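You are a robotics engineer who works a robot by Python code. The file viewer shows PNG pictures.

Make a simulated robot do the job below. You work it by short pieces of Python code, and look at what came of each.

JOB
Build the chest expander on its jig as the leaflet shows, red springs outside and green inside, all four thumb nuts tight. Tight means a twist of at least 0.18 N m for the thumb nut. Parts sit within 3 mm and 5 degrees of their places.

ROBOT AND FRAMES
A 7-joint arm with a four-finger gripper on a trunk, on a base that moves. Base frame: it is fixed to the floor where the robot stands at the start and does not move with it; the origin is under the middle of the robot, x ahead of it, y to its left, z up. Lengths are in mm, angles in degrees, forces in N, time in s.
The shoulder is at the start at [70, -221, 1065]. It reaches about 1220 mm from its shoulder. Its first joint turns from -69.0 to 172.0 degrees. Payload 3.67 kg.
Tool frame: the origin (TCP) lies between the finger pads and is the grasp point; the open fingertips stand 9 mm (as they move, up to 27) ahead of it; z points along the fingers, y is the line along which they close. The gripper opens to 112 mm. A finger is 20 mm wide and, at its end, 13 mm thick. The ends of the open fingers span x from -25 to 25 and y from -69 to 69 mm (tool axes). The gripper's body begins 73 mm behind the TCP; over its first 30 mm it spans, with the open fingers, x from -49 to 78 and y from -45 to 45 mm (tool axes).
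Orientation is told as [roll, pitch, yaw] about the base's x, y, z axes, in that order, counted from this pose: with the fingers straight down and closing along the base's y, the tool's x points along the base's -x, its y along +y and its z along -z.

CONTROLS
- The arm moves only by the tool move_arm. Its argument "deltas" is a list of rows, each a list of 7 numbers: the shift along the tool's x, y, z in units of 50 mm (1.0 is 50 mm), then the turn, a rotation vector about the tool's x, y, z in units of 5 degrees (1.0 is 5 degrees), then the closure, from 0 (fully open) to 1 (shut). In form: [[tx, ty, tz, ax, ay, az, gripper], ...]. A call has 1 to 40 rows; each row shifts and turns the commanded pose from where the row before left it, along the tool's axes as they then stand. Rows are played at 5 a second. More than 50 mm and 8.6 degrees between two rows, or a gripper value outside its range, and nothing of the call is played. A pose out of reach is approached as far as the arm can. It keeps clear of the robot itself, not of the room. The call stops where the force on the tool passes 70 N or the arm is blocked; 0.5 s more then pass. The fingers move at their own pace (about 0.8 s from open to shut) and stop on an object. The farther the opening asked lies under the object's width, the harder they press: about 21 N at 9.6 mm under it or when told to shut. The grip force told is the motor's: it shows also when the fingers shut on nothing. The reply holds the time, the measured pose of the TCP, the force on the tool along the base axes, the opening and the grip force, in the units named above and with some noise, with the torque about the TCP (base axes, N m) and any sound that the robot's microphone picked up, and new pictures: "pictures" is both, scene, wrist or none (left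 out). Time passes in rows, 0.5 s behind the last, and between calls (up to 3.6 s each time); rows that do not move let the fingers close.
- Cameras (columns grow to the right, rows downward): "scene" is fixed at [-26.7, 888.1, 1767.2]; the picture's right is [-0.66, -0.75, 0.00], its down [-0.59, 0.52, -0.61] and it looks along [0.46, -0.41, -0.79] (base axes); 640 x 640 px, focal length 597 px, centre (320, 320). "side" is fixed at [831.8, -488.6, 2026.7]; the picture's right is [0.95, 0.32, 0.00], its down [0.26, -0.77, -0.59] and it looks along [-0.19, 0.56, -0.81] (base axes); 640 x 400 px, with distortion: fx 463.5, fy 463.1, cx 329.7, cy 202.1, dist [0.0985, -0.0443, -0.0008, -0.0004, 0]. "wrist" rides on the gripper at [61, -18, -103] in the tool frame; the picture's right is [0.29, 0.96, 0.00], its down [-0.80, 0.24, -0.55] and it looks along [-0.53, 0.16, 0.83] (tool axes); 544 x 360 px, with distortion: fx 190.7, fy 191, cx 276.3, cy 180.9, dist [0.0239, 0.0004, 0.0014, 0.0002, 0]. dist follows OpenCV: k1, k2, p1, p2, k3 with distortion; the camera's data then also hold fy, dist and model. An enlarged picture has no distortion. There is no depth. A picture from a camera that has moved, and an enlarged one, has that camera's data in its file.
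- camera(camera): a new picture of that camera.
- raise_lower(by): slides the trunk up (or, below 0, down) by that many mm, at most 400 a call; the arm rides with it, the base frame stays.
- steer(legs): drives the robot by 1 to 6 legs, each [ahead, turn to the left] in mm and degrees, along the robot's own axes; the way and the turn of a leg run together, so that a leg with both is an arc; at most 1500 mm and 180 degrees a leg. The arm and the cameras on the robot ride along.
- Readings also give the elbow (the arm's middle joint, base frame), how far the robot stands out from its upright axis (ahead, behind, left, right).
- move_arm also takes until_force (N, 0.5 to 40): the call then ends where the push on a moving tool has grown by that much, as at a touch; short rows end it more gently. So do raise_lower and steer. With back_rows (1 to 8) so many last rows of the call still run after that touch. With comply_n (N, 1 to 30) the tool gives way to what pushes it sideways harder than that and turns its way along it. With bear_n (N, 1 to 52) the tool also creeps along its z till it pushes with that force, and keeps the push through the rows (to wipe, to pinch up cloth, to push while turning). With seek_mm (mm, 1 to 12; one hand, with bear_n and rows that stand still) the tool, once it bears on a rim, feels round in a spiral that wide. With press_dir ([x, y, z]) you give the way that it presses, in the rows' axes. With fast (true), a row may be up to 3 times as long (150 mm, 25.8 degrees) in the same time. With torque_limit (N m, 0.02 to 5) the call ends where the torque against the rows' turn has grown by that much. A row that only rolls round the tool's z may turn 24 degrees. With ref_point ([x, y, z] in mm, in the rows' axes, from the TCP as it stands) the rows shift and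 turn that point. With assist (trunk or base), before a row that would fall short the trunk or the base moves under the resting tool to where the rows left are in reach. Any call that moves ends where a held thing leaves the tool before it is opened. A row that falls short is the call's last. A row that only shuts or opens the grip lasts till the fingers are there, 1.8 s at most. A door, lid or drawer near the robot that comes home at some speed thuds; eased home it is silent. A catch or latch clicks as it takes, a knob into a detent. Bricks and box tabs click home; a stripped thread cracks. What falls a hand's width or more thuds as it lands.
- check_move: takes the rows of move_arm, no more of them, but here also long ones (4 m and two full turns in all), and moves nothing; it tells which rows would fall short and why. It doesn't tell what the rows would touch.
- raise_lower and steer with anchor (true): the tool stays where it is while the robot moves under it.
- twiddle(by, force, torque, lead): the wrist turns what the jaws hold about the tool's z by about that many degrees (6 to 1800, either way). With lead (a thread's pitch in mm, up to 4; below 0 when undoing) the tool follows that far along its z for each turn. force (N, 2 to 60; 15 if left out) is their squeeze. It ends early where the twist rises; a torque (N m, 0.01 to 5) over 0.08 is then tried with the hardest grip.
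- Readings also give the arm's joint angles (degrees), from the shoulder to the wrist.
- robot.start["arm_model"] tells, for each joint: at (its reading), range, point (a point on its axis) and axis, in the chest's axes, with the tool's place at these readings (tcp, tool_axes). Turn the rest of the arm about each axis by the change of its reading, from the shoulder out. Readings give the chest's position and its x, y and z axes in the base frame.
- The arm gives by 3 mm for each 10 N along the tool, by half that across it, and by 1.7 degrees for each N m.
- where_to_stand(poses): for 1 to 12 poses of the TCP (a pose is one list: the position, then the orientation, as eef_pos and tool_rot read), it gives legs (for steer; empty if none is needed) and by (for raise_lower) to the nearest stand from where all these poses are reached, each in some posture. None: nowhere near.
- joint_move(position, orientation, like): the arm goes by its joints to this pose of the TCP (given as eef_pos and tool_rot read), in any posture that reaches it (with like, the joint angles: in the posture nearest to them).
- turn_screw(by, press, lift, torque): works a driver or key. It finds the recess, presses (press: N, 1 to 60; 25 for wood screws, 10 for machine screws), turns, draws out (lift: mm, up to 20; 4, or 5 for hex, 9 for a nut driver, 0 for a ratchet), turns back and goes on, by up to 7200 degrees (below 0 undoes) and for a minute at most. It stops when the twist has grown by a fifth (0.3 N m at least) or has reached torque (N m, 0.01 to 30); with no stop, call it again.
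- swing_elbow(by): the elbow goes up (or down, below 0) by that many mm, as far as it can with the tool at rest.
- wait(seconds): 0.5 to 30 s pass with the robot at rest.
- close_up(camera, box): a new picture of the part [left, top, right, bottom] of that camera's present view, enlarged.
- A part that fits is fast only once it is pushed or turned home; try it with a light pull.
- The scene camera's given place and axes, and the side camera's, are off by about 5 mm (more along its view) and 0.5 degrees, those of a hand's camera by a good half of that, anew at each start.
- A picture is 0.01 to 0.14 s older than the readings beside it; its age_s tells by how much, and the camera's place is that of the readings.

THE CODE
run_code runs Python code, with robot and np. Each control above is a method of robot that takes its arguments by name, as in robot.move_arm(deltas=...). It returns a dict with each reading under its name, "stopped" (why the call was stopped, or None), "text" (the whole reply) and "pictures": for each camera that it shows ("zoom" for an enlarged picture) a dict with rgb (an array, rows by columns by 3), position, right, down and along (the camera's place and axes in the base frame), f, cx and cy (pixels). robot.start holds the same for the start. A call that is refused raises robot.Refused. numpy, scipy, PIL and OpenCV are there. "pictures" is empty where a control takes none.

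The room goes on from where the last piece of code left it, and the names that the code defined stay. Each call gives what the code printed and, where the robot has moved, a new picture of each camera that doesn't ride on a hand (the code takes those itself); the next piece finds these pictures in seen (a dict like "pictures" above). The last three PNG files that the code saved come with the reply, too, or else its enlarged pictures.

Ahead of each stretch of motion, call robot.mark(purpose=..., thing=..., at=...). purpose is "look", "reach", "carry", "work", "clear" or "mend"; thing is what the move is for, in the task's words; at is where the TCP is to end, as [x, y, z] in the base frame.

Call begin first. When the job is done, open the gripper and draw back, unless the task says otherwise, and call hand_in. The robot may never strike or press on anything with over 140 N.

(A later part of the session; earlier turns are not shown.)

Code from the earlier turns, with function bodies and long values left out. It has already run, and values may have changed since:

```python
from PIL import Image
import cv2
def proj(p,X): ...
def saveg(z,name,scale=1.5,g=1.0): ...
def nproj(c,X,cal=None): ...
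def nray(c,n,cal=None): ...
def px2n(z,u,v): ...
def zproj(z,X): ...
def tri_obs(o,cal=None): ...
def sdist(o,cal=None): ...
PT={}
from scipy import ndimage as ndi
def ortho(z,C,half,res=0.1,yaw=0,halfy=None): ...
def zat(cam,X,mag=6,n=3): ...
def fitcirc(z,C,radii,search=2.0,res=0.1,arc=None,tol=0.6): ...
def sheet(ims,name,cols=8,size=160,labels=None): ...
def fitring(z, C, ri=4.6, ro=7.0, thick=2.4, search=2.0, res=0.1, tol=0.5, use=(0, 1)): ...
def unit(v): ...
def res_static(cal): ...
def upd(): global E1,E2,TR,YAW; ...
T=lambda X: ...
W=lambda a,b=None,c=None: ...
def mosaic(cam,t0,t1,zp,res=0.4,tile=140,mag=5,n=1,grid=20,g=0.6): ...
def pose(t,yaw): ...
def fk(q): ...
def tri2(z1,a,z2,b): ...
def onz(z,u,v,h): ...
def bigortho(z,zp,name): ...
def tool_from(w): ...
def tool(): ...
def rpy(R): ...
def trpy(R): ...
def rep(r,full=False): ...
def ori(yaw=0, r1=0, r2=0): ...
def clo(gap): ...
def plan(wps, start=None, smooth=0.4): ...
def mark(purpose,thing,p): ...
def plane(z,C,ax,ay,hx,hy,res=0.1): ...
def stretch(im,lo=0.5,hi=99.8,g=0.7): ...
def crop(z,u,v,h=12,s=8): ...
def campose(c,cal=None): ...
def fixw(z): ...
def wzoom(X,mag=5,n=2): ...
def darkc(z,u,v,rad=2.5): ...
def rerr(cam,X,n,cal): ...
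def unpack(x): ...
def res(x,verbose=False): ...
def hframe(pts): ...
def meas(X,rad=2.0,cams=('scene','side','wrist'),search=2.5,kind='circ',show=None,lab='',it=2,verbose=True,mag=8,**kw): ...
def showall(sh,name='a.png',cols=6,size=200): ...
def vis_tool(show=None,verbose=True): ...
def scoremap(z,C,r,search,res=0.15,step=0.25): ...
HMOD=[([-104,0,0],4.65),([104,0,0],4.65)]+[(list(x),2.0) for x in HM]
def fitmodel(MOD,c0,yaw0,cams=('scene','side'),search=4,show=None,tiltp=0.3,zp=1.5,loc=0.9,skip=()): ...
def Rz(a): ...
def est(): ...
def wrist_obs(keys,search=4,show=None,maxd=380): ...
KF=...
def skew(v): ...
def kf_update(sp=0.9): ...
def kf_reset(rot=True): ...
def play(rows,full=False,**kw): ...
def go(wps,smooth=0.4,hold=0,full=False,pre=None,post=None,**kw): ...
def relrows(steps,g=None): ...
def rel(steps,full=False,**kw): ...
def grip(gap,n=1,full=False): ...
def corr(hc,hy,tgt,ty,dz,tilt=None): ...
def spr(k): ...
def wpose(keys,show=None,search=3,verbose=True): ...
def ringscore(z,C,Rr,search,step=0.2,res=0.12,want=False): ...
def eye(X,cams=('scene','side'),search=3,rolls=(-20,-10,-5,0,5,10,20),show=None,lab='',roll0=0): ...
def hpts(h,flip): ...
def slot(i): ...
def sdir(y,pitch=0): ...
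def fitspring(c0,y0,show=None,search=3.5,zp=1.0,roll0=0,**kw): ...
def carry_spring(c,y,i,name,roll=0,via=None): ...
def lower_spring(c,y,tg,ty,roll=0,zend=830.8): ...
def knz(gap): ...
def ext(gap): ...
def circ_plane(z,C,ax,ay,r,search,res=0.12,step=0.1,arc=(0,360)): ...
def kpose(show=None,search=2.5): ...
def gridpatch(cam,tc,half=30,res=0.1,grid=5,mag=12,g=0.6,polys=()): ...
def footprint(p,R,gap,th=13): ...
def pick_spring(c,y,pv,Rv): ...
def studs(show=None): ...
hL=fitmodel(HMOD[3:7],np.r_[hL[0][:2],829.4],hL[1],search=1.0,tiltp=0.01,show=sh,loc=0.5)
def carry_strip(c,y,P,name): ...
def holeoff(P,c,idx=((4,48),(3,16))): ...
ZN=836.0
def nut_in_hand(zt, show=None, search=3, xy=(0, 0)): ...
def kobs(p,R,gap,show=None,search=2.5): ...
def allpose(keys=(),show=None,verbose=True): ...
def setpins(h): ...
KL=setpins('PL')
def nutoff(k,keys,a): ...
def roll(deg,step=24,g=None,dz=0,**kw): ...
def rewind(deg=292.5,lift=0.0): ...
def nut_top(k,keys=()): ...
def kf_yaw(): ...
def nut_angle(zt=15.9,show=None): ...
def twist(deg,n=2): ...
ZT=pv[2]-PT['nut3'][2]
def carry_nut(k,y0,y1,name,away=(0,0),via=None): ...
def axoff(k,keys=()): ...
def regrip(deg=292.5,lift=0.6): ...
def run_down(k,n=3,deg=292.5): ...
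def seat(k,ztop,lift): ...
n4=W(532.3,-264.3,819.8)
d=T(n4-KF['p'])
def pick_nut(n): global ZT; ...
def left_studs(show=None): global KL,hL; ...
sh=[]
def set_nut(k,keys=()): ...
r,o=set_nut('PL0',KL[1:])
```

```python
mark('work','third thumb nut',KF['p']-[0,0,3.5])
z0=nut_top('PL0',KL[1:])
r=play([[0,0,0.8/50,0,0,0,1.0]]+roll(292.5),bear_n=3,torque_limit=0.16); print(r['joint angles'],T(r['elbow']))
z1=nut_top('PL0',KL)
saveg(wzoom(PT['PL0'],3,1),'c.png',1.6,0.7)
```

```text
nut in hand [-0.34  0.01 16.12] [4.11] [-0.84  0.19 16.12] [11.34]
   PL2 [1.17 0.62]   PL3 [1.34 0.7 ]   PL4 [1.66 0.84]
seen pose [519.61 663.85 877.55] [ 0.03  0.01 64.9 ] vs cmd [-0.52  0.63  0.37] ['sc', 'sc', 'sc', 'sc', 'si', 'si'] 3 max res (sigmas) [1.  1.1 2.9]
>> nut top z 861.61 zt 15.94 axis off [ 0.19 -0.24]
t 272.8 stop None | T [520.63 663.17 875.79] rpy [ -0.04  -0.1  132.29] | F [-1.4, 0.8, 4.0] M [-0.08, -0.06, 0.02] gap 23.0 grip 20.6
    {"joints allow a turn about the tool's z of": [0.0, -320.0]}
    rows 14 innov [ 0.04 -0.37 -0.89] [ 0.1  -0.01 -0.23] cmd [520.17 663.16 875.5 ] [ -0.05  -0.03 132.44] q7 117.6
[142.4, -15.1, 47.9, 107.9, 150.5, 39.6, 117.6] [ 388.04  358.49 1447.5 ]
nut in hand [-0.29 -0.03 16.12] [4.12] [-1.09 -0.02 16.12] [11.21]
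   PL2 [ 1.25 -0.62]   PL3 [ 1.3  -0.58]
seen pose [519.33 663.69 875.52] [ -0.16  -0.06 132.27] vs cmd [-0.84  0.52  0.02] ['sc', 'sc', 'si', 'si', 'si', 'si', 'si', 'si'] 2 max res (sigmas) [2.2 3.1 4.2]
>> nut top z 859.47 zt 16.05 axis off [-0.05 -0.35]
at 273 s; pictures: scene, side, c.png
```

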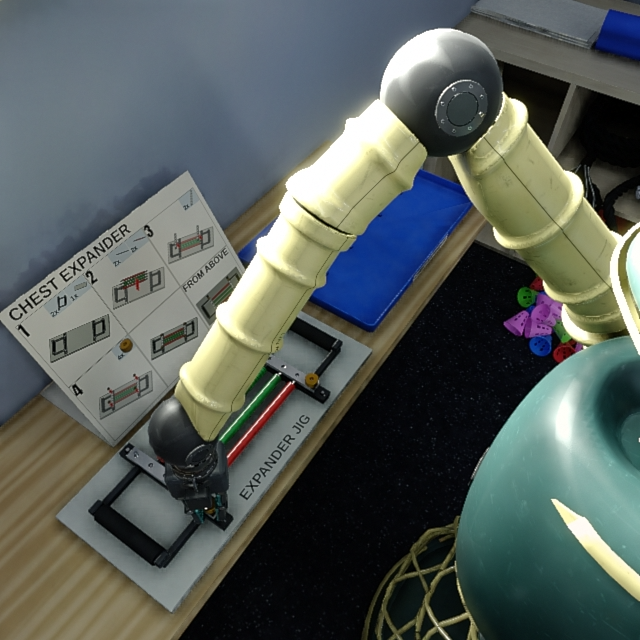

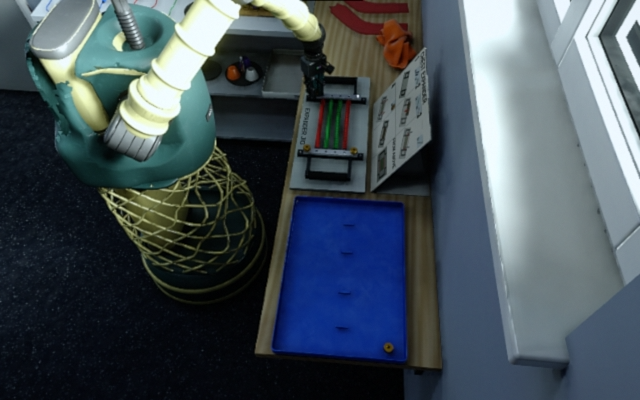

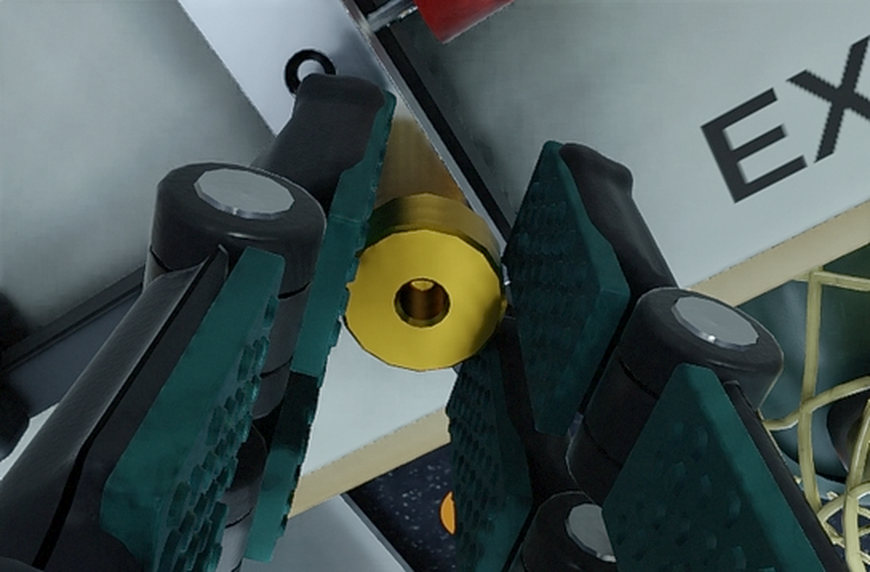

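```python
t=robot.check_move(deltas=roll(-270)+roll(247.5))['text']; print(t)
assert 'every row' in t
r=regrip(270,1.2); print(r['joint angles'],T(r['elbow']))
r=play(roll(247.5,dz=247.5/360+0.1),torque_limit=0.16); print(r['joint angles'],T(r['elbow']))
z2=nut_top('PL0',KL)
saveg(wzoom(PT['PL0'],3,1),'c.png',1.6,0.7)
```

```text
every row is in reach
t 276.6 stop None | T [521.33 663.11 875.16] rpy [ 0.05 -0.04 42.66] | F [-2.9, 0.3, 0.6] M [-0.01, -0.01, 0.0] gap 23.0 grip 20.7
    {'mean force': [-0.49, 0.19, 0.0], "joints allow a turn about the tool's z of": [280.0, -50.0]}
    rows 15 innov [ 0.44 -0.16 -1.37] [-0.03  0.02  0.16] cmd [520.24 663.14 876.01] [ 0.03 -0.05 42.44] q7 -122.6
[106.5, 3.5, 78.6, 107.7, 103.0, 75.6, -122.6] [ 564.67  198.44 1212.7 ]
t 279.3 stop None | T [521.84 663.22 875.87] rpy [ -0.22  -0.04 155.07] | F [-1.6, 0.7, 1.1] M [-0.06, -0.08, 0.02] gap 23.0 grip 20.9
    {"joints allow a turn about the tool's z of": [30.0, -290.0]}
    rows 11 innov [ 0.51 -0.16  0.07] [ 0.19 -0.08  0.11] cmd [520.32 663.12 875.24] [ -0.07  -0.01 154.94] q7 105.3
[136.1, -9.9, 53.0, 107.9, 136.9, 44.5, 105.3] [ 434.47  313.99 1418.6 ]
nut in hand [-0.12 -0.06 16.12] [4.11] [-0.46  0.04 16.12] [11.38]
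   PL1 [ 2.34 -0.68]   PL2 [ 2.53 -0.69]
seen pose [519.4  663.9  875.28] [ -0.24   0.   155.11] vs cmd [-0.92  0.78  0.03] ['si', 'si', 'si', 'si', 'si', 'si'] 2 max res (sigmas) [1.5 2.7 2.9]
>> nut top z 858.91 zt 16.36 axis off [ 0.03 -0.11]
at 279 s; pictures: scene, side, c.png
```

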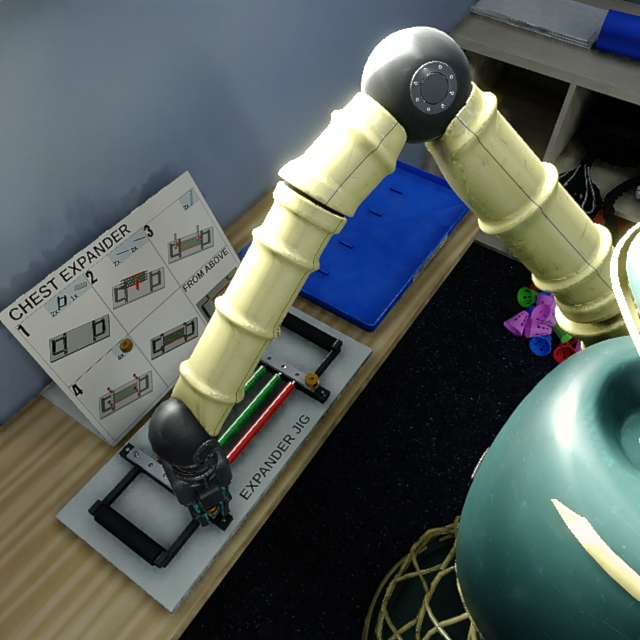

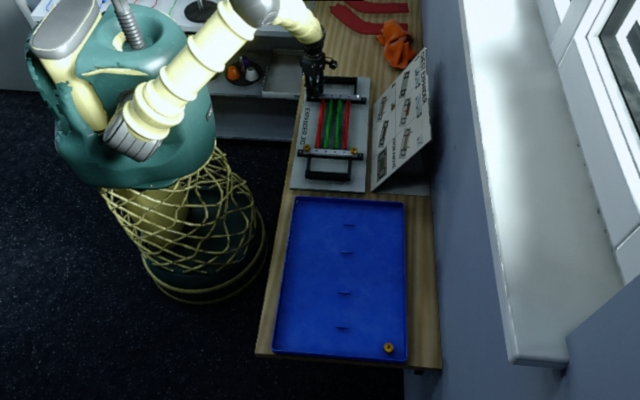

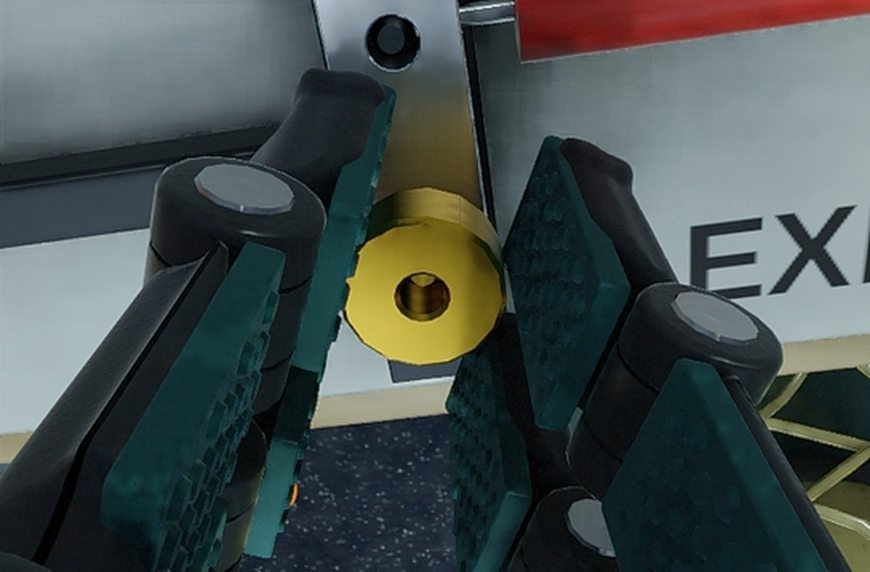

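```python
r=regrip(270,0.0)
r=play(roll(292.5,dz=292.5/360+0.1),torque_limit=0.16); print(r['joint angles'])
z3=nut_top('PL0',KL)
def seat(k,rem,lift,keys=()):
    fast=20*int((rem-30)/20); slow=6*int((292-fast)/6)
    regrip(292.5,lift)
    r=play(roll(fast,20,dz=fast/360+0.1)+roll(slow,6,dz=slow/360),torque_limit=0.13)
    if r['stopped']: kf_reset(True)
    z=nut_top(k,keys); print('yaw',trpy(est()[1])[2],nut_angle(),r['joint angles']); return r,z
if not r['stopped']:
    r,z=seat('PL0',255,0.0,KL)
    if r['stopped'] and z<858.1: r=twist(12,3)
Image.new('RGB',(8,8)).save('a.png')
```

```text
t 283.1 stop None | T [520.72 663.86 875.9 ] rpy [-0.    0.19 65.1 ] | F [1.7, -1.7, 2.2] M [-0.03, -0.06, -0.01] gap 23.0 grip 20.8
    {'mean force': [0.75, -0.63, 0.5], "joints allow a turn about the tool's z of": [310.0, -20.0]}
    rows 15 innov [0.03 0.05 0.06] [-0.27  0.06  0.18] cmd [520.31 663.12 875.26] [ 0.01 -0.06 64.95] q7 -144.6
t 286.2 stop None | T [520.07 664.35 874.51] rpy [ -0.02  -0.02 132.07] | F [-1.7, 0.3, 2.5] M [0.05, 0.1, 0.02] gap 23.0 grip 20.2
    {"joints allow a turn about the tool's z of": [10.0, -320.0]}
    rows 13 innov [0.55 0.53 0.36] [ 0.06 -0.09 -0.39] cmd [520.43 663.2  874.43] [ -0.06  -0.03 132.43] q7 124.1
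[138.9, -12.2, 50.7, 107.8, 142.5, 42.2, 124.1]
nut in hand [-0.46 -0.02 16.12] [4.08] [-1.05 -0.08 16.12] [11.32]
   PL1 [0.48 0.55]   PL2 [0.62 0.49]   PL3 [0.71 0.45]
seen pose [519.64 663.83 873.99] [ -0.06  -0.09 132.12] vs cmd [-0.79  0.63 -0.44] ['sc', 'sc', 'si', 'si', 'si', 'si', 'si', 'si'] 3 max res (sigmas) [3.8 7.  9.1]
>> nut top z 858.27 zt 15.72 axis off [ 0.23 -0.22]
t 290.2 stop None | T [520.3  663.87 873.38] rpy [ 0.05  0.03 65.08] | F [0.6, 0.4, 1.1] M [-0.03, -0.01, 0.04] gap 23.0 grip 20.3
    {'mean force': [0.19, -0.02, 0.12], "joints allow a turn about the tool's z of": [310.0, -20.0]}
    rows 16 innov [ 0.66  0.44 -0.39] [-0.06  0.06  0.13] cmd [520.53 663.27 874.35] [ 0.   -0.06 64.94] q7 -144.5
t 294.4 stop stopped in row 18: the torque grew by the amount asked; the commanded pose is now the measured one | T [520.32 663.49 872.15] rpy [ -0.11  -0.17 168.76] | F [-0.8, 1.0, 0.9] M [0.04, -0.02, -0.14] gap 23.0 grip 21.1
    {"joints allow a turn about the tool's z of": [60.0, -280.0], 'stopped in row 18': 'the torque grew by the amount asked; the commanded pose is now the measured one'}
    rows 23 innov [ 0.23 -0.14 -1.  ] [0.14 0.17 2.81] cmd [520.45 663.25 872.53] [ -0.06  -0.01 166.08] q7 96.2
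nut in hand [-0.52  0.02 16.12] [4.1] [-0.79  0.16 16.12] [11.46]
   PL1 [ 1.1  -0.48]   PL2 [ 0.95 -0.44]
seen pose [519.55 663.9  872.88] [ -0.13  -0.25 168.8 ] vs cmd [-1.2   0.77  0.36] ['sc', 'sc', 'si', 'si', 'si', 'si'] 2 max res (sigmas) [2.1 2.3 3.1]
>> nut top z 857.27 zt 15.61 axis off [ 0.07 -0.12]
yaw 168.75088423877557 (np.float64(9.75), np.float64(11.58), np.float32(0.71)) [131.9, -7.2, 56.2, 107.8, 130.4, 48.3, 96.2]
yaw 157.6 twist 0.27 F [-0.5, 0.4, -0.1] gap 23.0 nut phase in hand (np.float64(6.25), np.float64(11.58), np.float32(0.66)) None []
at 295 s; pictures: scene, side, a.png
```

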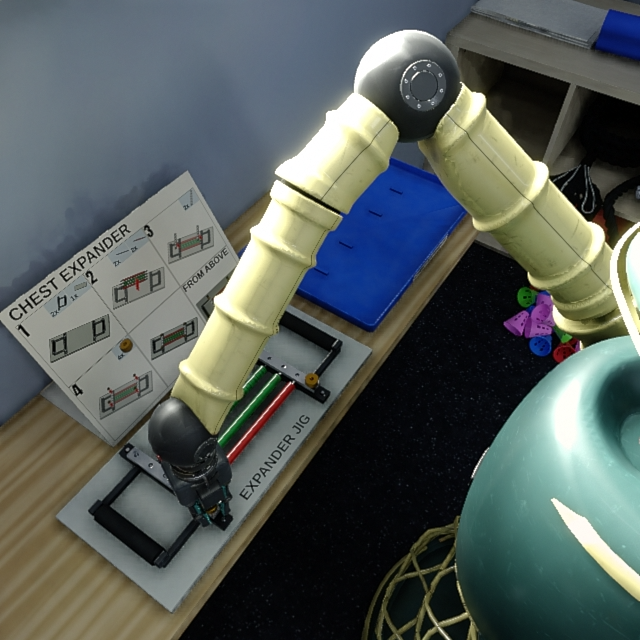

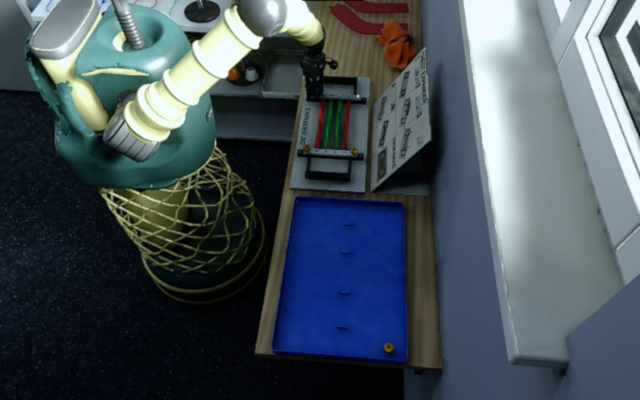

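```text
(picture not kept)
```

```python
r=twist(14,4)
mark('clear','third thumb nut',KF['p']+[0,0,30])
r=grip(31.5); kf_update(); kf_yaw()
p,R=KF['p'].copy(),KF['R'].copy()
n=PT['nut2']; g=np.r_[n[:2],ZN]
mark('reach','fourth thumb nut',g)
wps=[(p+[0,0,28],R,90,None),(W(640,200,910),ori(-155),230,None),(g+[0,0,48]+20*E2,ori(-90),230,None),(g+[0,0,34],ori(-90),100,None),(g+[0,0,22],ori(-90),50,None)]
rows,path,end=plan(wps,(p,R)); t=robot.check_move(deltas=rows)['text']; print(len(rows),t); assert 'every row' in t
r=go(wps); print(r['joint angles'],T(r['elbow']))
sh=[]; pv,Rv=allpose([],sh); print(T(pv-g))
n3=meas(PT['PL0']+[0,0,6],4.05,cams=('scene','side'),search=1.5,show=sh,lab='nut on PL0'); left_studs(sh)
showall(sh,'b.png',cols=7,size=180)
```

```text
yaw 143.34 twist 0.24 F [-1.9, 1.6, 0.4] gap 23.2 nut phase in hand (np.float64(20.5), np.float64(11.58), np.float32(0.7)) None []
t 296.9 stop None | T [520.3  662.02 872.24] rpy [ -0.04   0.04 143.08] | F [0.2, 0.2, 0.9] M [0.0, -0.02, 0.02] gap 31.1 grip 0.0
    {'mean force': [-0.89, 0.69, 0.35], "joints allow a turn about the tool's z of": [30.0, -310.0]}
    rows 1 innov [ 0.3  -1.12 -0.26] [-0.14 -0.21  0.26] cmd [520.91 662.56 872.4 ] [ -0.06  -0.12 142.87] q7 117.1
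27 every row is in reach
t 303.3 stop None | T [ 799.69 -264.52  857.72] rpy [ -0.2    0.2  -90.12] | F [-0.1, -0.2, -0.6] M [-0.02, 0.01, 0.03] gap 31.1 grip 0.1
    {"joints allow a turn about the tool's z of": [280.0, -80.0]}
    rows 27 innov [-3.65 -0.58  0.11] [ 0.2   0.2  -0.08] cmd [ 799.88 -265.67  857.9 ] [ -0.03   0.   -90.19] q7 -90.0
[119.0, 57.8, 41.8, 67.9, 113.4, 75.4, -90.0] [ 332.3  -232.62 1187.1 ]
seen pose [ 799.98 -264.83  857.58] [ -0.17   0.22 -90.1 ] vs cmd [ 0.1   0.84 -0.32] ['sc', 'sc', 'sc', 'sc', 'sc', 'sc'] 0 max res (sigmas) [0.6 0.8 1.5]
[-3.2  -0.02 21.58]
nut on PL0 [520.11 664.53 858.1 ] res [0.09 0.09]
part at [600.1  664.4  829.37] tilt [-0. -0.] yaw 179.85 seen [4] med res 0.03
[[520.1  664.61 851.77]
 [680.1  664.19 851.77]]
at 303 s; pictures: scene, side, b.png
```

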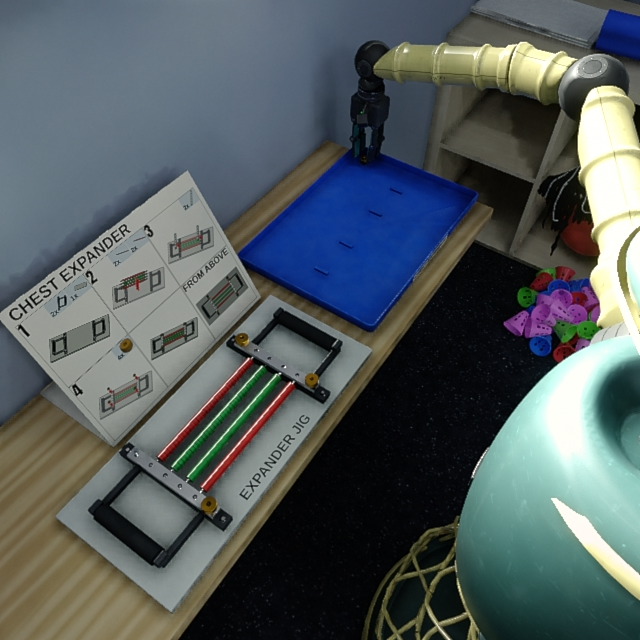

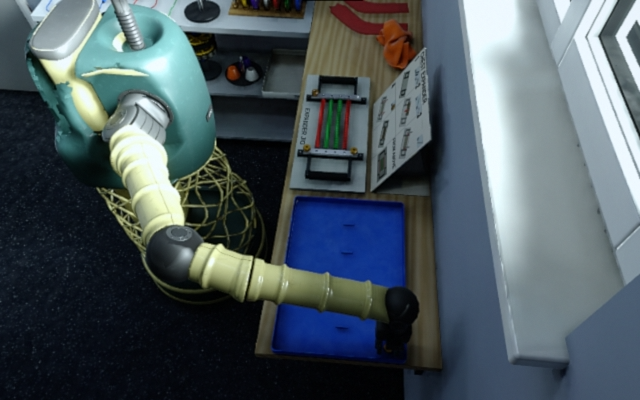

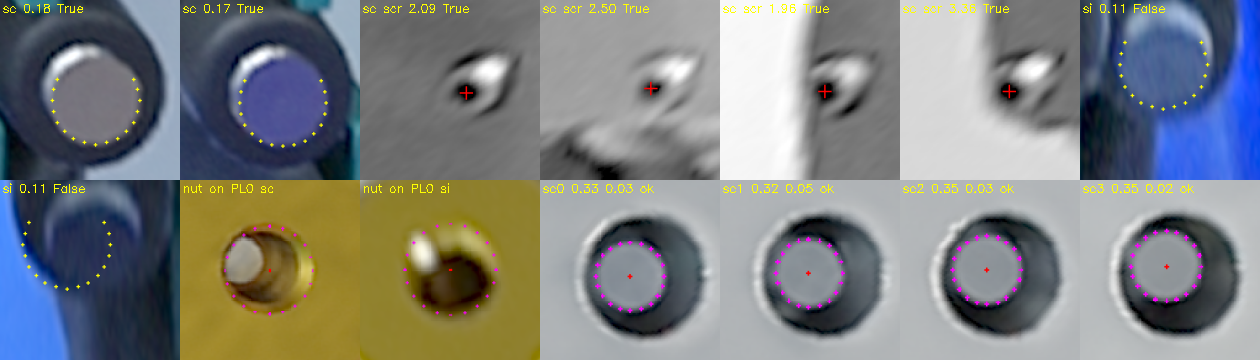

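```python
def pick_nut(n):
    global ZT
    sh=[]; pv,Rv=allpose(); a=nut_in_hand(pv[2]-n[2],sh,3,xy=((n-pv)@Rv)[:2])
    d=T(Rv@np.array([a[0]+0.25,a[1],0])); dz=ZN+0.3-pv[2]; print(d,dz); assert abs(a[1])<4.5
    r=rel([([d[0]*0.9,d[1]*0.9,dz*0.2],),([0,0,dz*0.3],),([0,0,dz*0.3],),([0,0,dz*0.2],)],until_force=3); assert not r['stopped']
    pv,Rv=allpose(); ZT=pv[2]-n[2]; a=nut_in_hand(ZT,sh)
    d=T(Rv@np.array([a[0]+0.25,a[1],0]))*0.6
    r=rel([([d[0],d[1],0],None,1.0),([0,0,0],)]) if np.hypot(*d[:2])>0.3 else grip(0)
    pv,Rv=allpose(); ZT=pv[2]-n[2]; a=nut_in_hand(ZT,sh); assert 22<r['finger_gap']<23.5 and abs(a[0]+0.25)<0.7
    return a
a=pick_nut(n)
r=carry_nut('PL5',-90,52,'fourth thumb nut',away=(-1,1),via=(680,170)); print(r['joint angles'],T(r['elbow']))
sh=[]; a=nut_in_hand(ZT,sh,search=2); allpose(KL,sh); o=axoff('PL5',KL); o=axoff('PL5')
showall(sh,cols=7,size=180); saveg(wzoom(PT['PL5'],2.5,1),'c.png',1.6,0.7)
```

```text
seen pose [ 799.98 -264.83  857.58] [ -0.17   0.22 -90.1 ] vs cmd [ 0.1   0.84 -0.32] ['sc', 'sc', 'sc', 'sc', 'sc', 'sc'] 0 max res (sigmas) [0.6 0.8 1.5]
nut in hand [-0.4   2.79 37.78] [4.12] [-0.42  2.79 37.78] [11.55]
[ 2.79 -0.16 -0.01] -21.28155529399976
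t 304.5 stop None | T [ 803.15 -264.45  836.06] rpy [ -0.09   0.2  -90.17] | F [0.1, -0.1, -0.4] M [0.0, -0.01, 0.02] gap 31.1 grip 0.1
    {"joints allow a turn about the tool's z of": [280.0, -80.0]}
    rows 4 innov [ 0.88  0.88 -1.49] [0.2  0.11 0.08] cmd [ 802.88 -265.51  835.86] [ -0.05   0.04 -90.16] q7 -90.2
seen pose [ 803.35 -264.56  835.15] [ -0.19   0.21 -90.11] vs cmd [ 0.48  0.94 -0.72] ['sc', 'sc', 'sc', 'sc', 'sc', 'sc'] 0 max res (sigmas) [1.  1.1 1.2]
nut in hand [-0.67 -0.53 15.34] [4.13] [-0.69 -0.53 15.34] [11.58]
t 305.3 stop None | T [ 802.72 -264.36  836.31] rpy [ -0.09   0.25 -90.18] | F [-0.3, 0.1, -0.2] M [0.0, 0.0, -0.01] gap 22.9 grip 21.4
    {"joints allow a turn about the tool's z of": [280.0, -80.0]}
    rows 2 innov [ 0.31  0.92 -0.46] [0.23 0.09 0.05] cmd [ 802.7  -265.54  835.65] [ -0.06   0.06 -90.15] q7 -90.2
seen pose [ 803.11 -264.75  835.31] [ -0.17   0.3  -90.12] vs cmd [ 0.41  0.79 -0.34] ['sc', 'sc', 'sc', 'sc', 'sc', 'sc'] 0 max res (sigmas) [1.7 2.4 2.8]
nut in hand [ 0.13 -0.14 15.51] [4.11] [-0.08  0.07 15.5 ] [11.4]
28 every row is in reach
t 312.1 stop None | T [679.04 664.56 890.  ] rpy [ 0.13  0.13 52.09] | F [-1.2, 0.1, -1.6] M [0.04, -0.02, -0.01] gap 22.9 grip 20.7
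    {"joints allow a turn about the tool's z of": [230.0, -20.0]}
    rows 28 innov [-0.41  0.14  0.27] [-0.06  0.19  0.07] cmd [679.94 664.21 889.53] [ 0.02  0.02 52.01] q7 -152.8
[109.4, 1.6, 71.7, 87.9, 111.0, 74.2, -152.8] [ 558.22  211.72 1229.4 ]
nut in hand [ 0.18 -0.15 15.51] [4.1] [-0.2   0.04 15.51] [11.39]
   PL1 [-0.14 -0.26]   PL2 [-0.09 -0.26]   PL3 [-0.03 -0.25]   PL4 [ 0.04 -0.26]
seen pose [679.1  664.96 889.91] [ 0.08  0.21 52.11] vs cmd [-0.85  0.75  0.38] ['sc', 'sc', 'sc', 'sc', 'si', 'si', 'si', 'si'] 4 max res (sigmas) [1.9 7.6 9.9]
   PL1 [-0.14 -0.26]   PL2 [-0.09 -0.26]   PL3 [-0.03 -0.25]   PL4 [ 0.04 -0.26]
seen pose [679.1  664.96 889.91] [ 0.08  0.21 52.11] vs cmd [-0.85  0.75  0.38] ['sc', 'sc', 'sc', 'sc', 'si', 'si', 'si', 'si'] 4 max res (sigmas) [ 1.9  6.8 10.4]
>> nut bottom - stud top [-1.05  0.79  5.43]
seen pose [679.15 665.01 889.94] [ 0.07  0.17 52.12] vs cmd [-0.79  0.8   0.41] ['sc', 'sc', 'sc', 'sc', 'si', 'si', 'si', 'si'] 0 max res (sigmas) [ 2.3  7.  10.2]
>> nut bottom - stud top [-0.98  0.85  5.46]
at 312 s; pictures: scene, side, a.png, c.png
```

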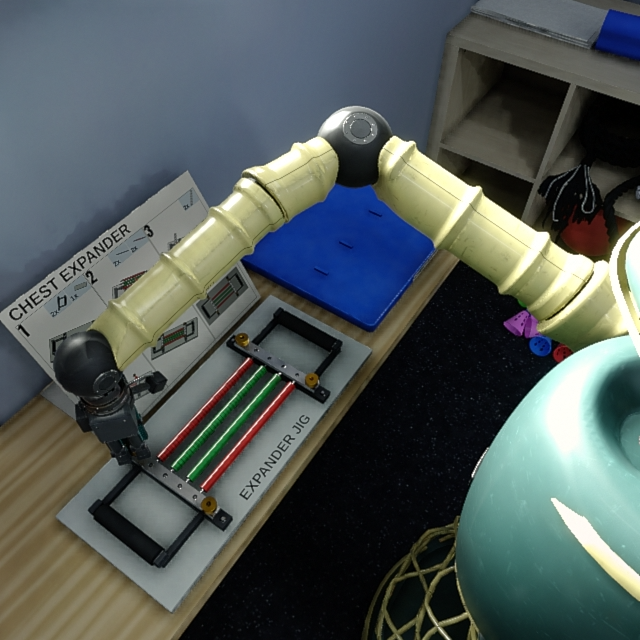

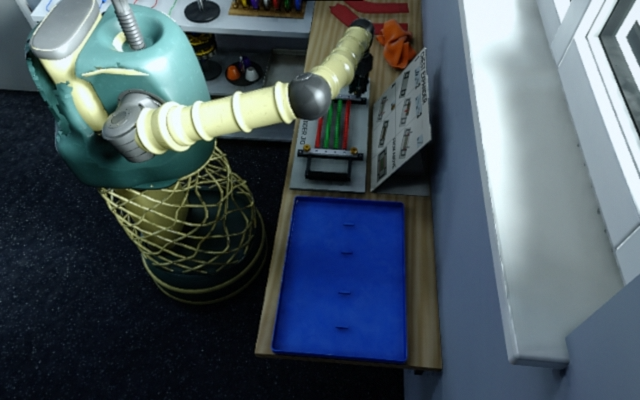

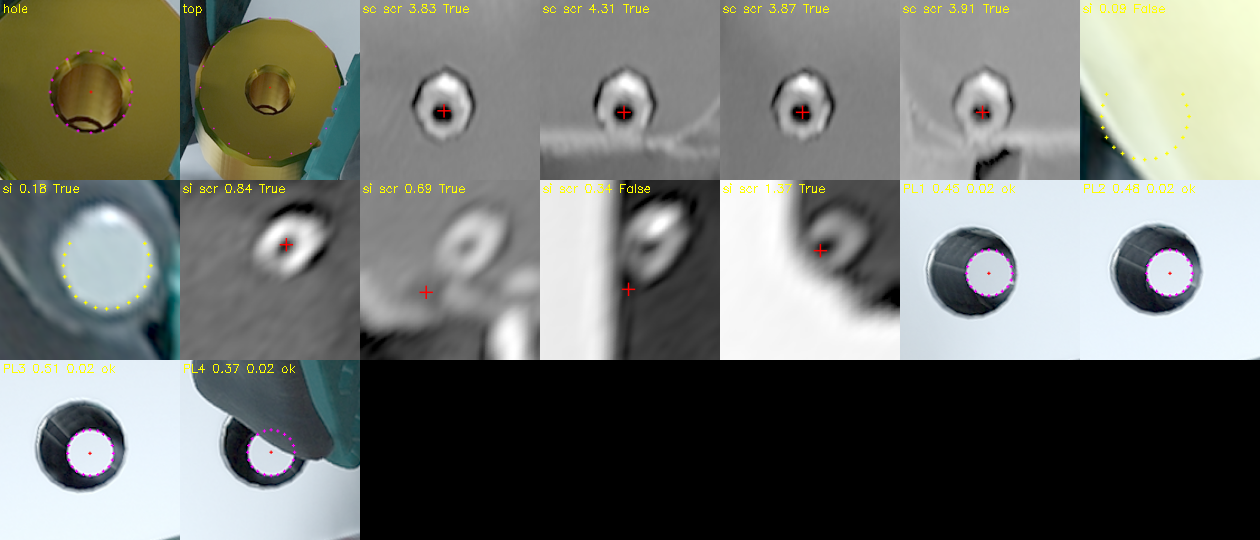

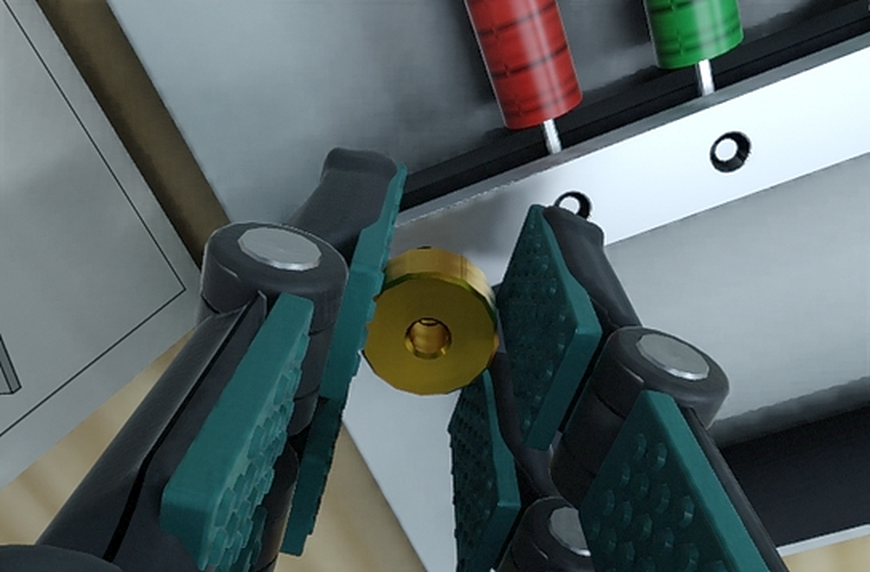

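```python
ZT=16.35; a=nut_in_hand(ZT,search=2)
r,o=set_nut('PL5',KL[:3])
if o[2]<-7.0:
    t=robot.check_move(deltas=roll(292.5))['text']; print(t); assert 'every row' in t
    mark('work','fourth thumb nut',KF['p']-[0,0,3])
    r=play(roll(292.5),bear_n=3,torque_limit=0.16); print(r['joint angles'],T(r['elbow']))
    z1=nut_top('PL5',KL)
saveg(wzoom(PT['PL5'],3,1),'c.png',1.6,0.7)
```

```text
nut in hand [-0.3   0.   16.35] [4.1] [-0.61  0.07 16.35] [11.54]
   PL1 [-0.14 -0.26]   PL2 [-0.09 -0.26]   PL3 [-0.03 -0.25]
seen pose [679.11 664.96 889.91] [ 0.08  0.2  52.11] vs cmd [-0.83  0.76  0.38] ['sc', 'sc', 'sc', 'sc', 'si', 'si', 'si', 'si'] 3 max res (sigmas) [1.9 7.1 9.9]
>> nut bottom - stud top [-1.04  0.79  4.59]
t 312.6 stop None | T [680.66 663.51 885.7 ] rpy [ 0.05  0.11 52.09] | F [-0.4, 0.0, -0.3] M [-0.02, 0.03, 0.01] gap 22.9 grip 20.6
    {"joints allow a turn about the tool's z of": [240.0, -20.0]}
    rows 1 innov [-0.62  0.5  -0.39] [-0.07  0.13  0.06] cmd [680.65 663.62 886.  ] [ 0.03  0.04 52.02] q7 -152.8
   PL1 [ 1.25 -0.99]   PL2 [ 1.16 -0.96]   PL3 [ 1.09 -0.91]
seen pose [679.85 664.33 885.9 ] [ 0.12  0.23 52.09] vs cmd [-0.8   0.71 -0.1 ] ['sc', 'sc', 'sc', 'sc', 'si', 'si', 'si'] 3 max res (sigmas) [2.2 6.1 9.7]
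>> nut bottom - stud top [-0.33  0.16  0.58]
t 314.2 stop stopped in row 5: the force on the tool changed by as much as was asked; the commanded pose now lies on the row's line, as far along as the tool got | T [680.4  663.77 883.96] rpy [ 0.08  0.06 52.01] | F [-0.1, 0.0, -0.1] M [0.01, -0.05, -0.03] gap 22.9 grip 20.8
    {"joints allow a turn about the tool's z of": [240.0, -20.0], 'stopped in row 5': "the force on the tool changed by as much as was asked; the commanded pose now lies on the row's line, as far along as the tool got"}
    rows 7 innov [-1.16 -0.04  3.85] [-0.07  0.07  0.01] cmd [680.58 663.51 884.15] [ 0.03  0.05 52.03] q7 -152.6
   PL1 [ 1.32 -0.53]   PL2 [ 1.29 -0.57]   PL3 [ 1.27 -0.58]
seen pose [679.25 664.43 884.15] [ 0.02  0.18 52.06] vs cmd [-1.33  0.92  0.01] ['sc', 'sc', 'sc', 'sc', 'si', 'si', 'si', 'si'] 3 max res (sigmas) [ 1.7  6.9 10.3]
>> nut bottom - stud top [-0.87  0.25 -1.17]
at 314 s; pictures: scene, side, c.png
```

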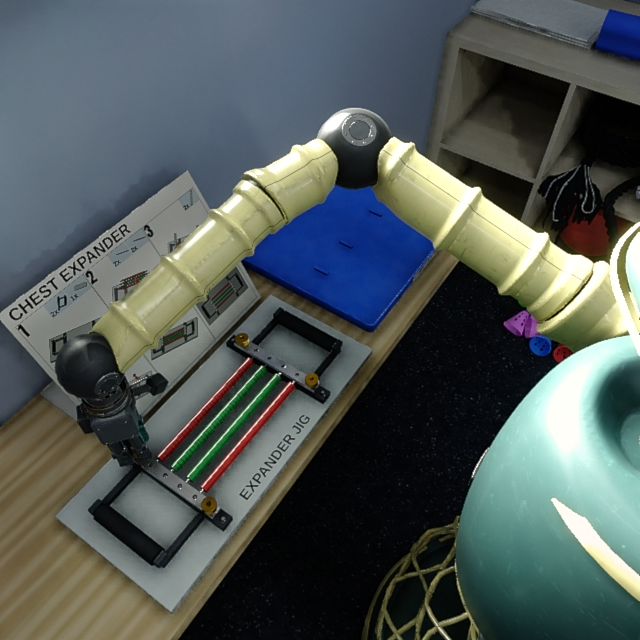

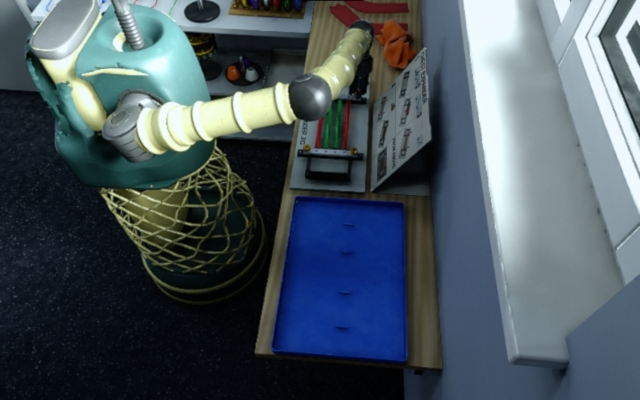

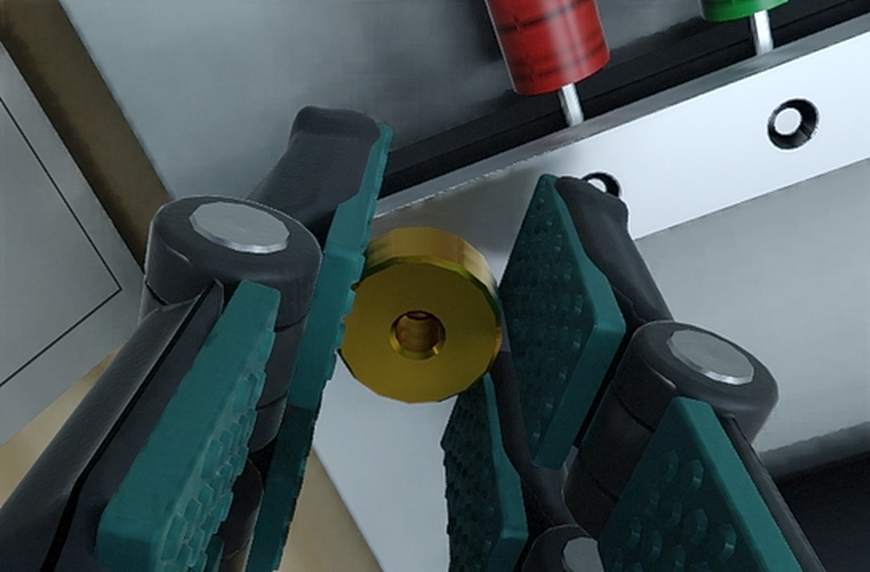

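```python
a=nut_in_hand(ZT,search=2)
r=rel([([0.65,-0.15,0],)])
o=axoff('PL5',KL[:3])
n=o[2]+8.2
r=rel([([-o[0]*0.5,-o[1]*0.5,-0.8],)]+[([0,0,-(n-0.8)/5],)]*5,until_force=6)
o=axoff('PL5',KL[:3]); a=nut_in_hand(ZT,search=2)
saveg(wzoom(PT['PL5'],3,1),'c.png',1.6,0.7)
```

```text
nut in hand [-0.27 -0.05 16.35] [4.13] [-0.64  0.05 16.35] [11.52]
t 314.6 stop None | T [680.21 662.66 884.52] rpy [ 0.19  0.13 52.08] | F [-0.1, 0.0, -0.5] M [0.04, 0.02, 0.0] gap 22.9 grip 20.7
    {"joints allow a turn about the tool's z of": [240.0, -20.0]}
    rows 1 innov [-0.89 -0.78  0.86] [-0.03  0.16  0.03] cmd [681.04 663.23 884.58] [ 0.04  0.06 52.04] q7 -152.8
   PL1 [ 0.32 -0.9 ]   PL2 [ 0.33 -0.91]   PL3 [ 0.34 -0.94]
seen pose [679.85 663.61 884.84] [ 0.05  0.18 52.06] vs cmd [-1.19  0.38  0.26] ['sc', 'sc', 'sc', 'sc', 'si', 'si', 'si'] 3 max res (sigmas) [ 1.8  5.1 15.9]
>> nut bottom - stud top [-0.28 -0.56 -0.48]
t 316.1 stop None | T [681.95 664.87 876.11] rpy [-0.09  0.15 52.08] | F [0.1, -1.9, -1.4] M [-0.02, 0.0, -0.03] gap 22.9 grip 20.9
    {"joints allow a turn about the tool's z of": [240.0, -20.0]}
    rows 6 innov [ 0.52  0.72 -0.26] [-0.21 -0.08 -0.03] cmd [681.28 663.63 876.78] [ 0.03  0.06 52.04] q7 -152.6
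   PL1 [2.33 0.07]   PL2 [2.15 0.14]   PL3 [2.01 0.24]
seen pose [680.19 664.37 876.73] [-0.11  0.27 51.99] vs cmd [-1.09  0.74 -0.05] ['sc', 'sc', 'sc', 'sc', 'si', 'si', 'si', 'si'] 3 max res (sigmas) [1.3 1.6 1.9]
>> nut bottom - stud top [ 0.1   0.1  -8.59]
nut in hand [-0.24 -0.01 16.35] [4.13] [-0.64  0.2  16.35] [11.39]
at 316 s; pictures: scene, side, c.png
```

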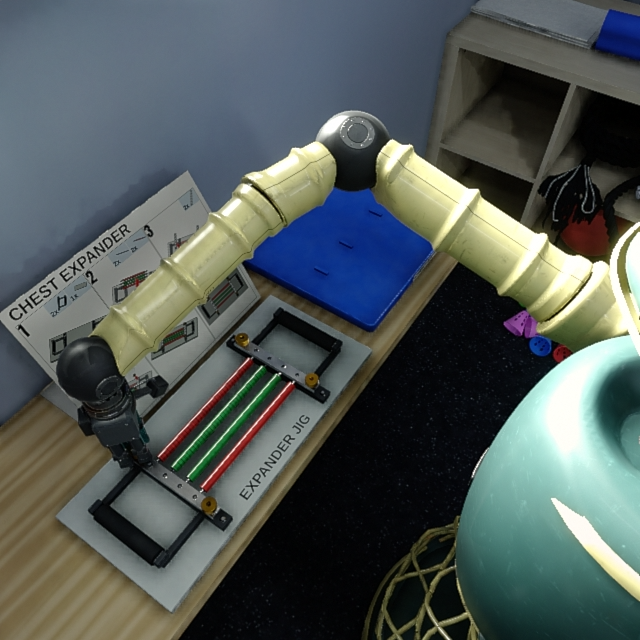

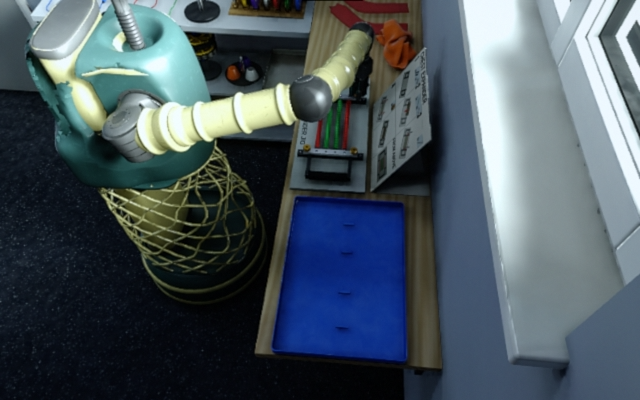

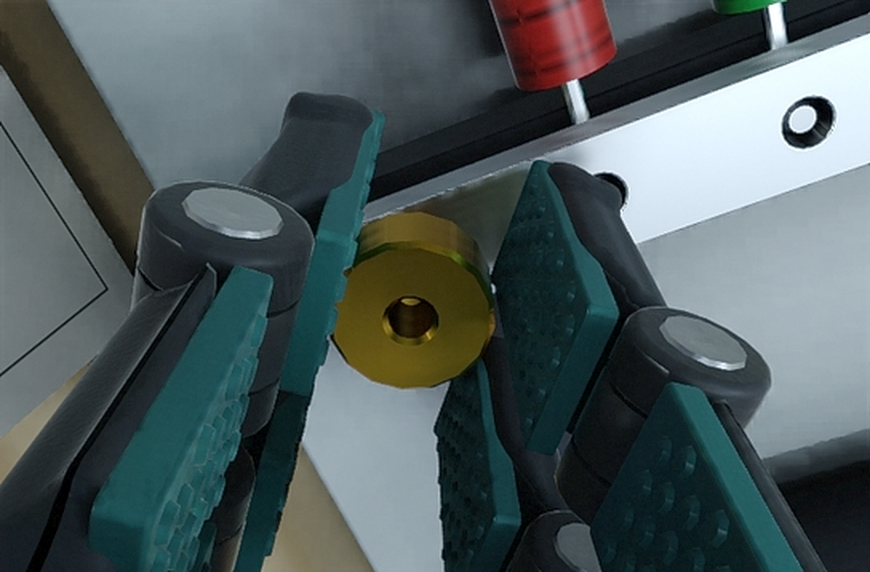

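```python
t=robot.check_move(deltas=roll(292.5))['text']; print(t); assert 'every row' in t
mark('work','fourth thumb nut',KF['p']-[0,0,3])
zs=[nut_top('PL5',KL[:3])]
r=play(roll(292.5),bear_n=3,torque_limit=0.16); print(r['joint angles']); zs.append(nut_top('PL5',KL))
ok=not r['stopped'] and zs[0]-zs[1]>0.3
for lift in (1.0,0.0):
    if not ok: break
    regrip(292.5,lift)
    r=play(roll(292.5,dz=292.5/360+0.1),torque_limit=0.16); print(r['joint angles']); zs.append(nut_top('PL5',KL))
    ok=not r['stopped'] and zs[-2]-zs[-1]>0.3
print(np.round(zs,2))
if ok:
    r,z=seat('PL5',211,0.0,KL)
    if r['stopped'] and z<858.3: r=twist(12,3)
saveg(wzoom(PT['PL5'],3,1),'c.png',1.6,0.7)
```

```text
every row is in reach
nut in hand [-0.27  0.   16.35] [4.12] [-0.67  0.22 16.35] [11.38]
   PL1 [2.33 0.07]   PL2 [2.15 0.14]   PL3 [2.01 0.24]
seen pose [680.19 664.37 876.73] [-0.11  0.27 51.99] vs cmd [-1.09  0.74 -0.05] ['sc', 'sc', 'sc', 'sc', 'si', 'si', 'si', 'si'] 3 max res (sigmas) [1.3 1.6 1.9]
>> nut top z 860.41 zt 16.32 axis off [0.06 0.07]
t 320.4 stop None | T [680.49 664.4  876.32] rpy [ -0.08  -0.13 119.57] | F [0.1, -1.8, 3.6] M [0.06, 0.08, 0.0] gap 22.6 grip 20.3
    {"joints allow a turn about the tool's z of": [0.0, -310.0]}
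    rows 13 innov [-0.62  0.35 -0.87] [ 0.11 -0.07  0.02] cmd [681.18 663.68 875.91] [  0.06  -0.01 119.54] q7 112.8
[134.5, -17.2, 37.8, 88.0, 158.5, 48.1, 112.8]
nut in hand [-0.43  0.03 16.35] [4.13] [-1.11  0.15 16.35] [11.23]

seen pose [680.2  664.45 875.58] [ -0.07  -0.09 119.61] vs cmd [-0.97  0.76 -0.33] ['sc', 'sc', 'sc', 'sc', 'sc', 'sc', 'si', 'si', 'si', 'si'] 0 max res (sigmas) [2.5 2.6 3. ]
>> nut top z 859.58 zt 16.01 axis off [0.11 0.3 ]
t 324.3 stop None | T [681.99 662.4  874.69] rpy [ 0.29 -0.   52.03] | F [0.2, 0.2, 0.7] M [0.01, -0.01, -0.01] gap 22.6 grip 20.9
    {'mean force': [0.08, 0.01, 0.02], "joints allow a turn about the tool's z of": [350.0, -20.0]}
    rows 16 innov [ 0.19 -0.89 -1.96] [ 0.17  0.21 -0.  ] cmd [681.21 663.55 875.92] [ 0.05  0.06 52.04] q7 -150.4
t 327.3 stop None | T [681.57 664.56 874.69] rpy [ -0.05  -0.28 119.51] | F [-1.9, 0.6, 2.1] M [0.08, 0.05, -0.06] gap 22.6 grip 21.8
    {"joints allow a turn about the tool's z of": [50.0, -310.0]}
    rows 13 innov [0.14 0.68 0.09] [ 0.35  0.03 -0.01] cmd [681.23 663.65 875.04] [  0.06  -0.04 119.54] q7 124.7
[127.4, -9.6, 47.6, 88.1, 140.2, 53.6, 124.7]
nut in hand [-0.92  0.09 16.35] [4.13] [-1.55  0.23 16.36] [11.27]

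seen pose [680.17 664.85 874.43] [ -0.1   -0.31 119.52] vs cmd [-1.06  1.2  -0.61] ['sc', 'sc', 'sc', 'sc', 'si', 'si', 'si', 'si', 'si', 'si'] 0 max res (sigmas) [1.7 2.3 2.7]
>> nut top z 859.33 zt 15.1 axis off [0.04 0.79]
[860.41 859.58 859.33]
at 327 s; pictures: scene, side, c.png
```

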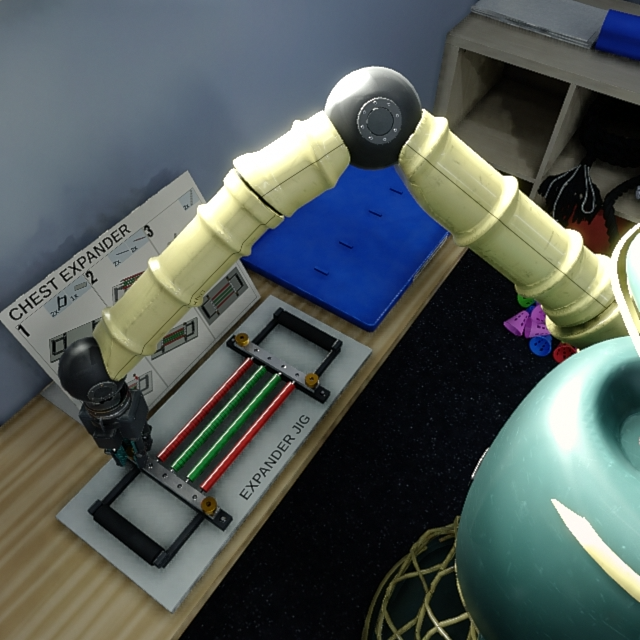

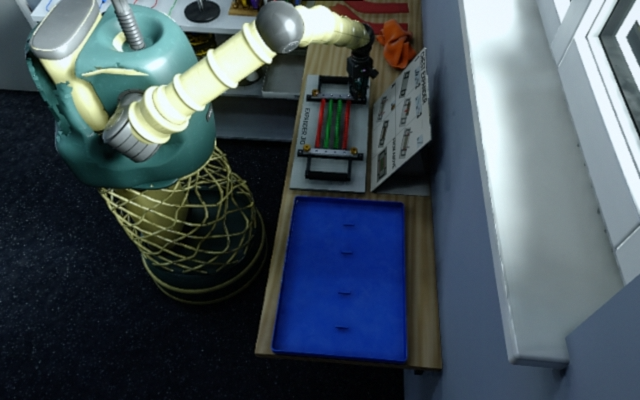

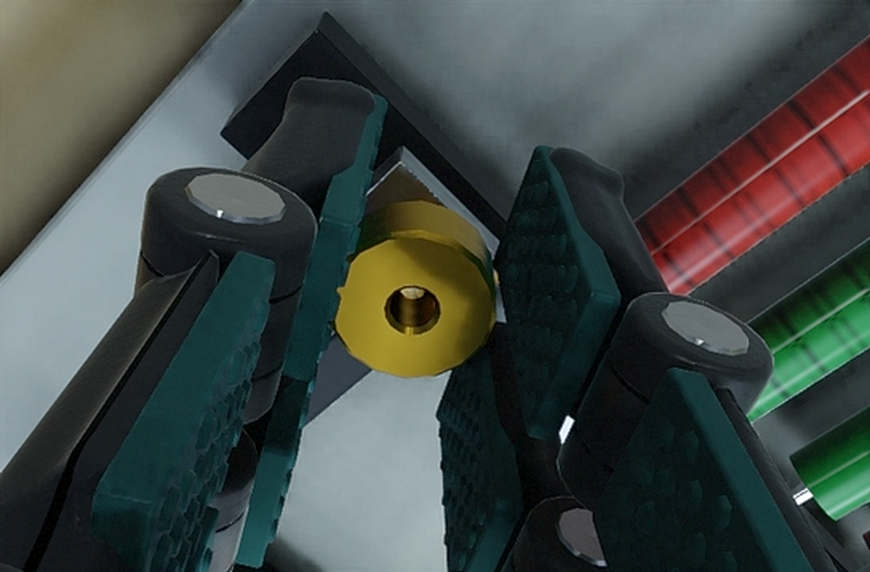

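```python
def stud_depth(zt,show=None):
    p,R=tool(); X=p+R@np.array([0,0,zt]); z=wzoom(X,6,3); X=fitcirc(z,X,[4.05],search=2,tol=0.4)['X']
    P,_=campose(z['cam']); best=[]
    v=P-X; a0=np.degrees(np.arctan2(v[1],v[0]))+180
    th=np.radians(np.linspace(a0-65,a0+65,30)); g=np.sqrt(np.asarray(z['rgb'],float).mean(2))
    ds=np.arange(4.5,10,0.05)
    for d in ds:
        C=X-[0,0,d]; ring=lambda r_:zproj(z,C+r_*np.c_[np.cos(th),np.sin(th),0*th])-0.5
        i_,o_=ring(1.85),ring(2.15)
        best.append(np.mean(ndi.map_coordinates(g,[i_[:,1],i_[:,0]],order=1)-ndi.map_coordinates(g,[o_[:,1],o_[:,0]],order=1)))
    d=ds[int(np.argmax(best))]
    if show is not None:
        im=stretch(ortho(z,X-[0,0,d],7,0.04)).copy(); cv2.circle(im,(175,175),50,(255,0,255),1); show.append((im,f'{d:.2f}'))
    print('stud top below nut top',round(d,2),'-> nut top',round(851.77+d,2),'score',round(max(best),2)); return d
sh=[]; stud_depth(15.3,sh); meas(PT['PL5']+[0,0,7.4],4.05,cams=('scene','side'),search=1.5,show=sh,lab='nut on PL5'); showall(sh,cols=3,size=350)
```

```text
stud top below nut top 7.4 -> nut top 859.17 score 5.89
nut on PL5 [679.11 663.04 861.58] res [0.32 0.32]
at 327 s; pictures: a.png
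```

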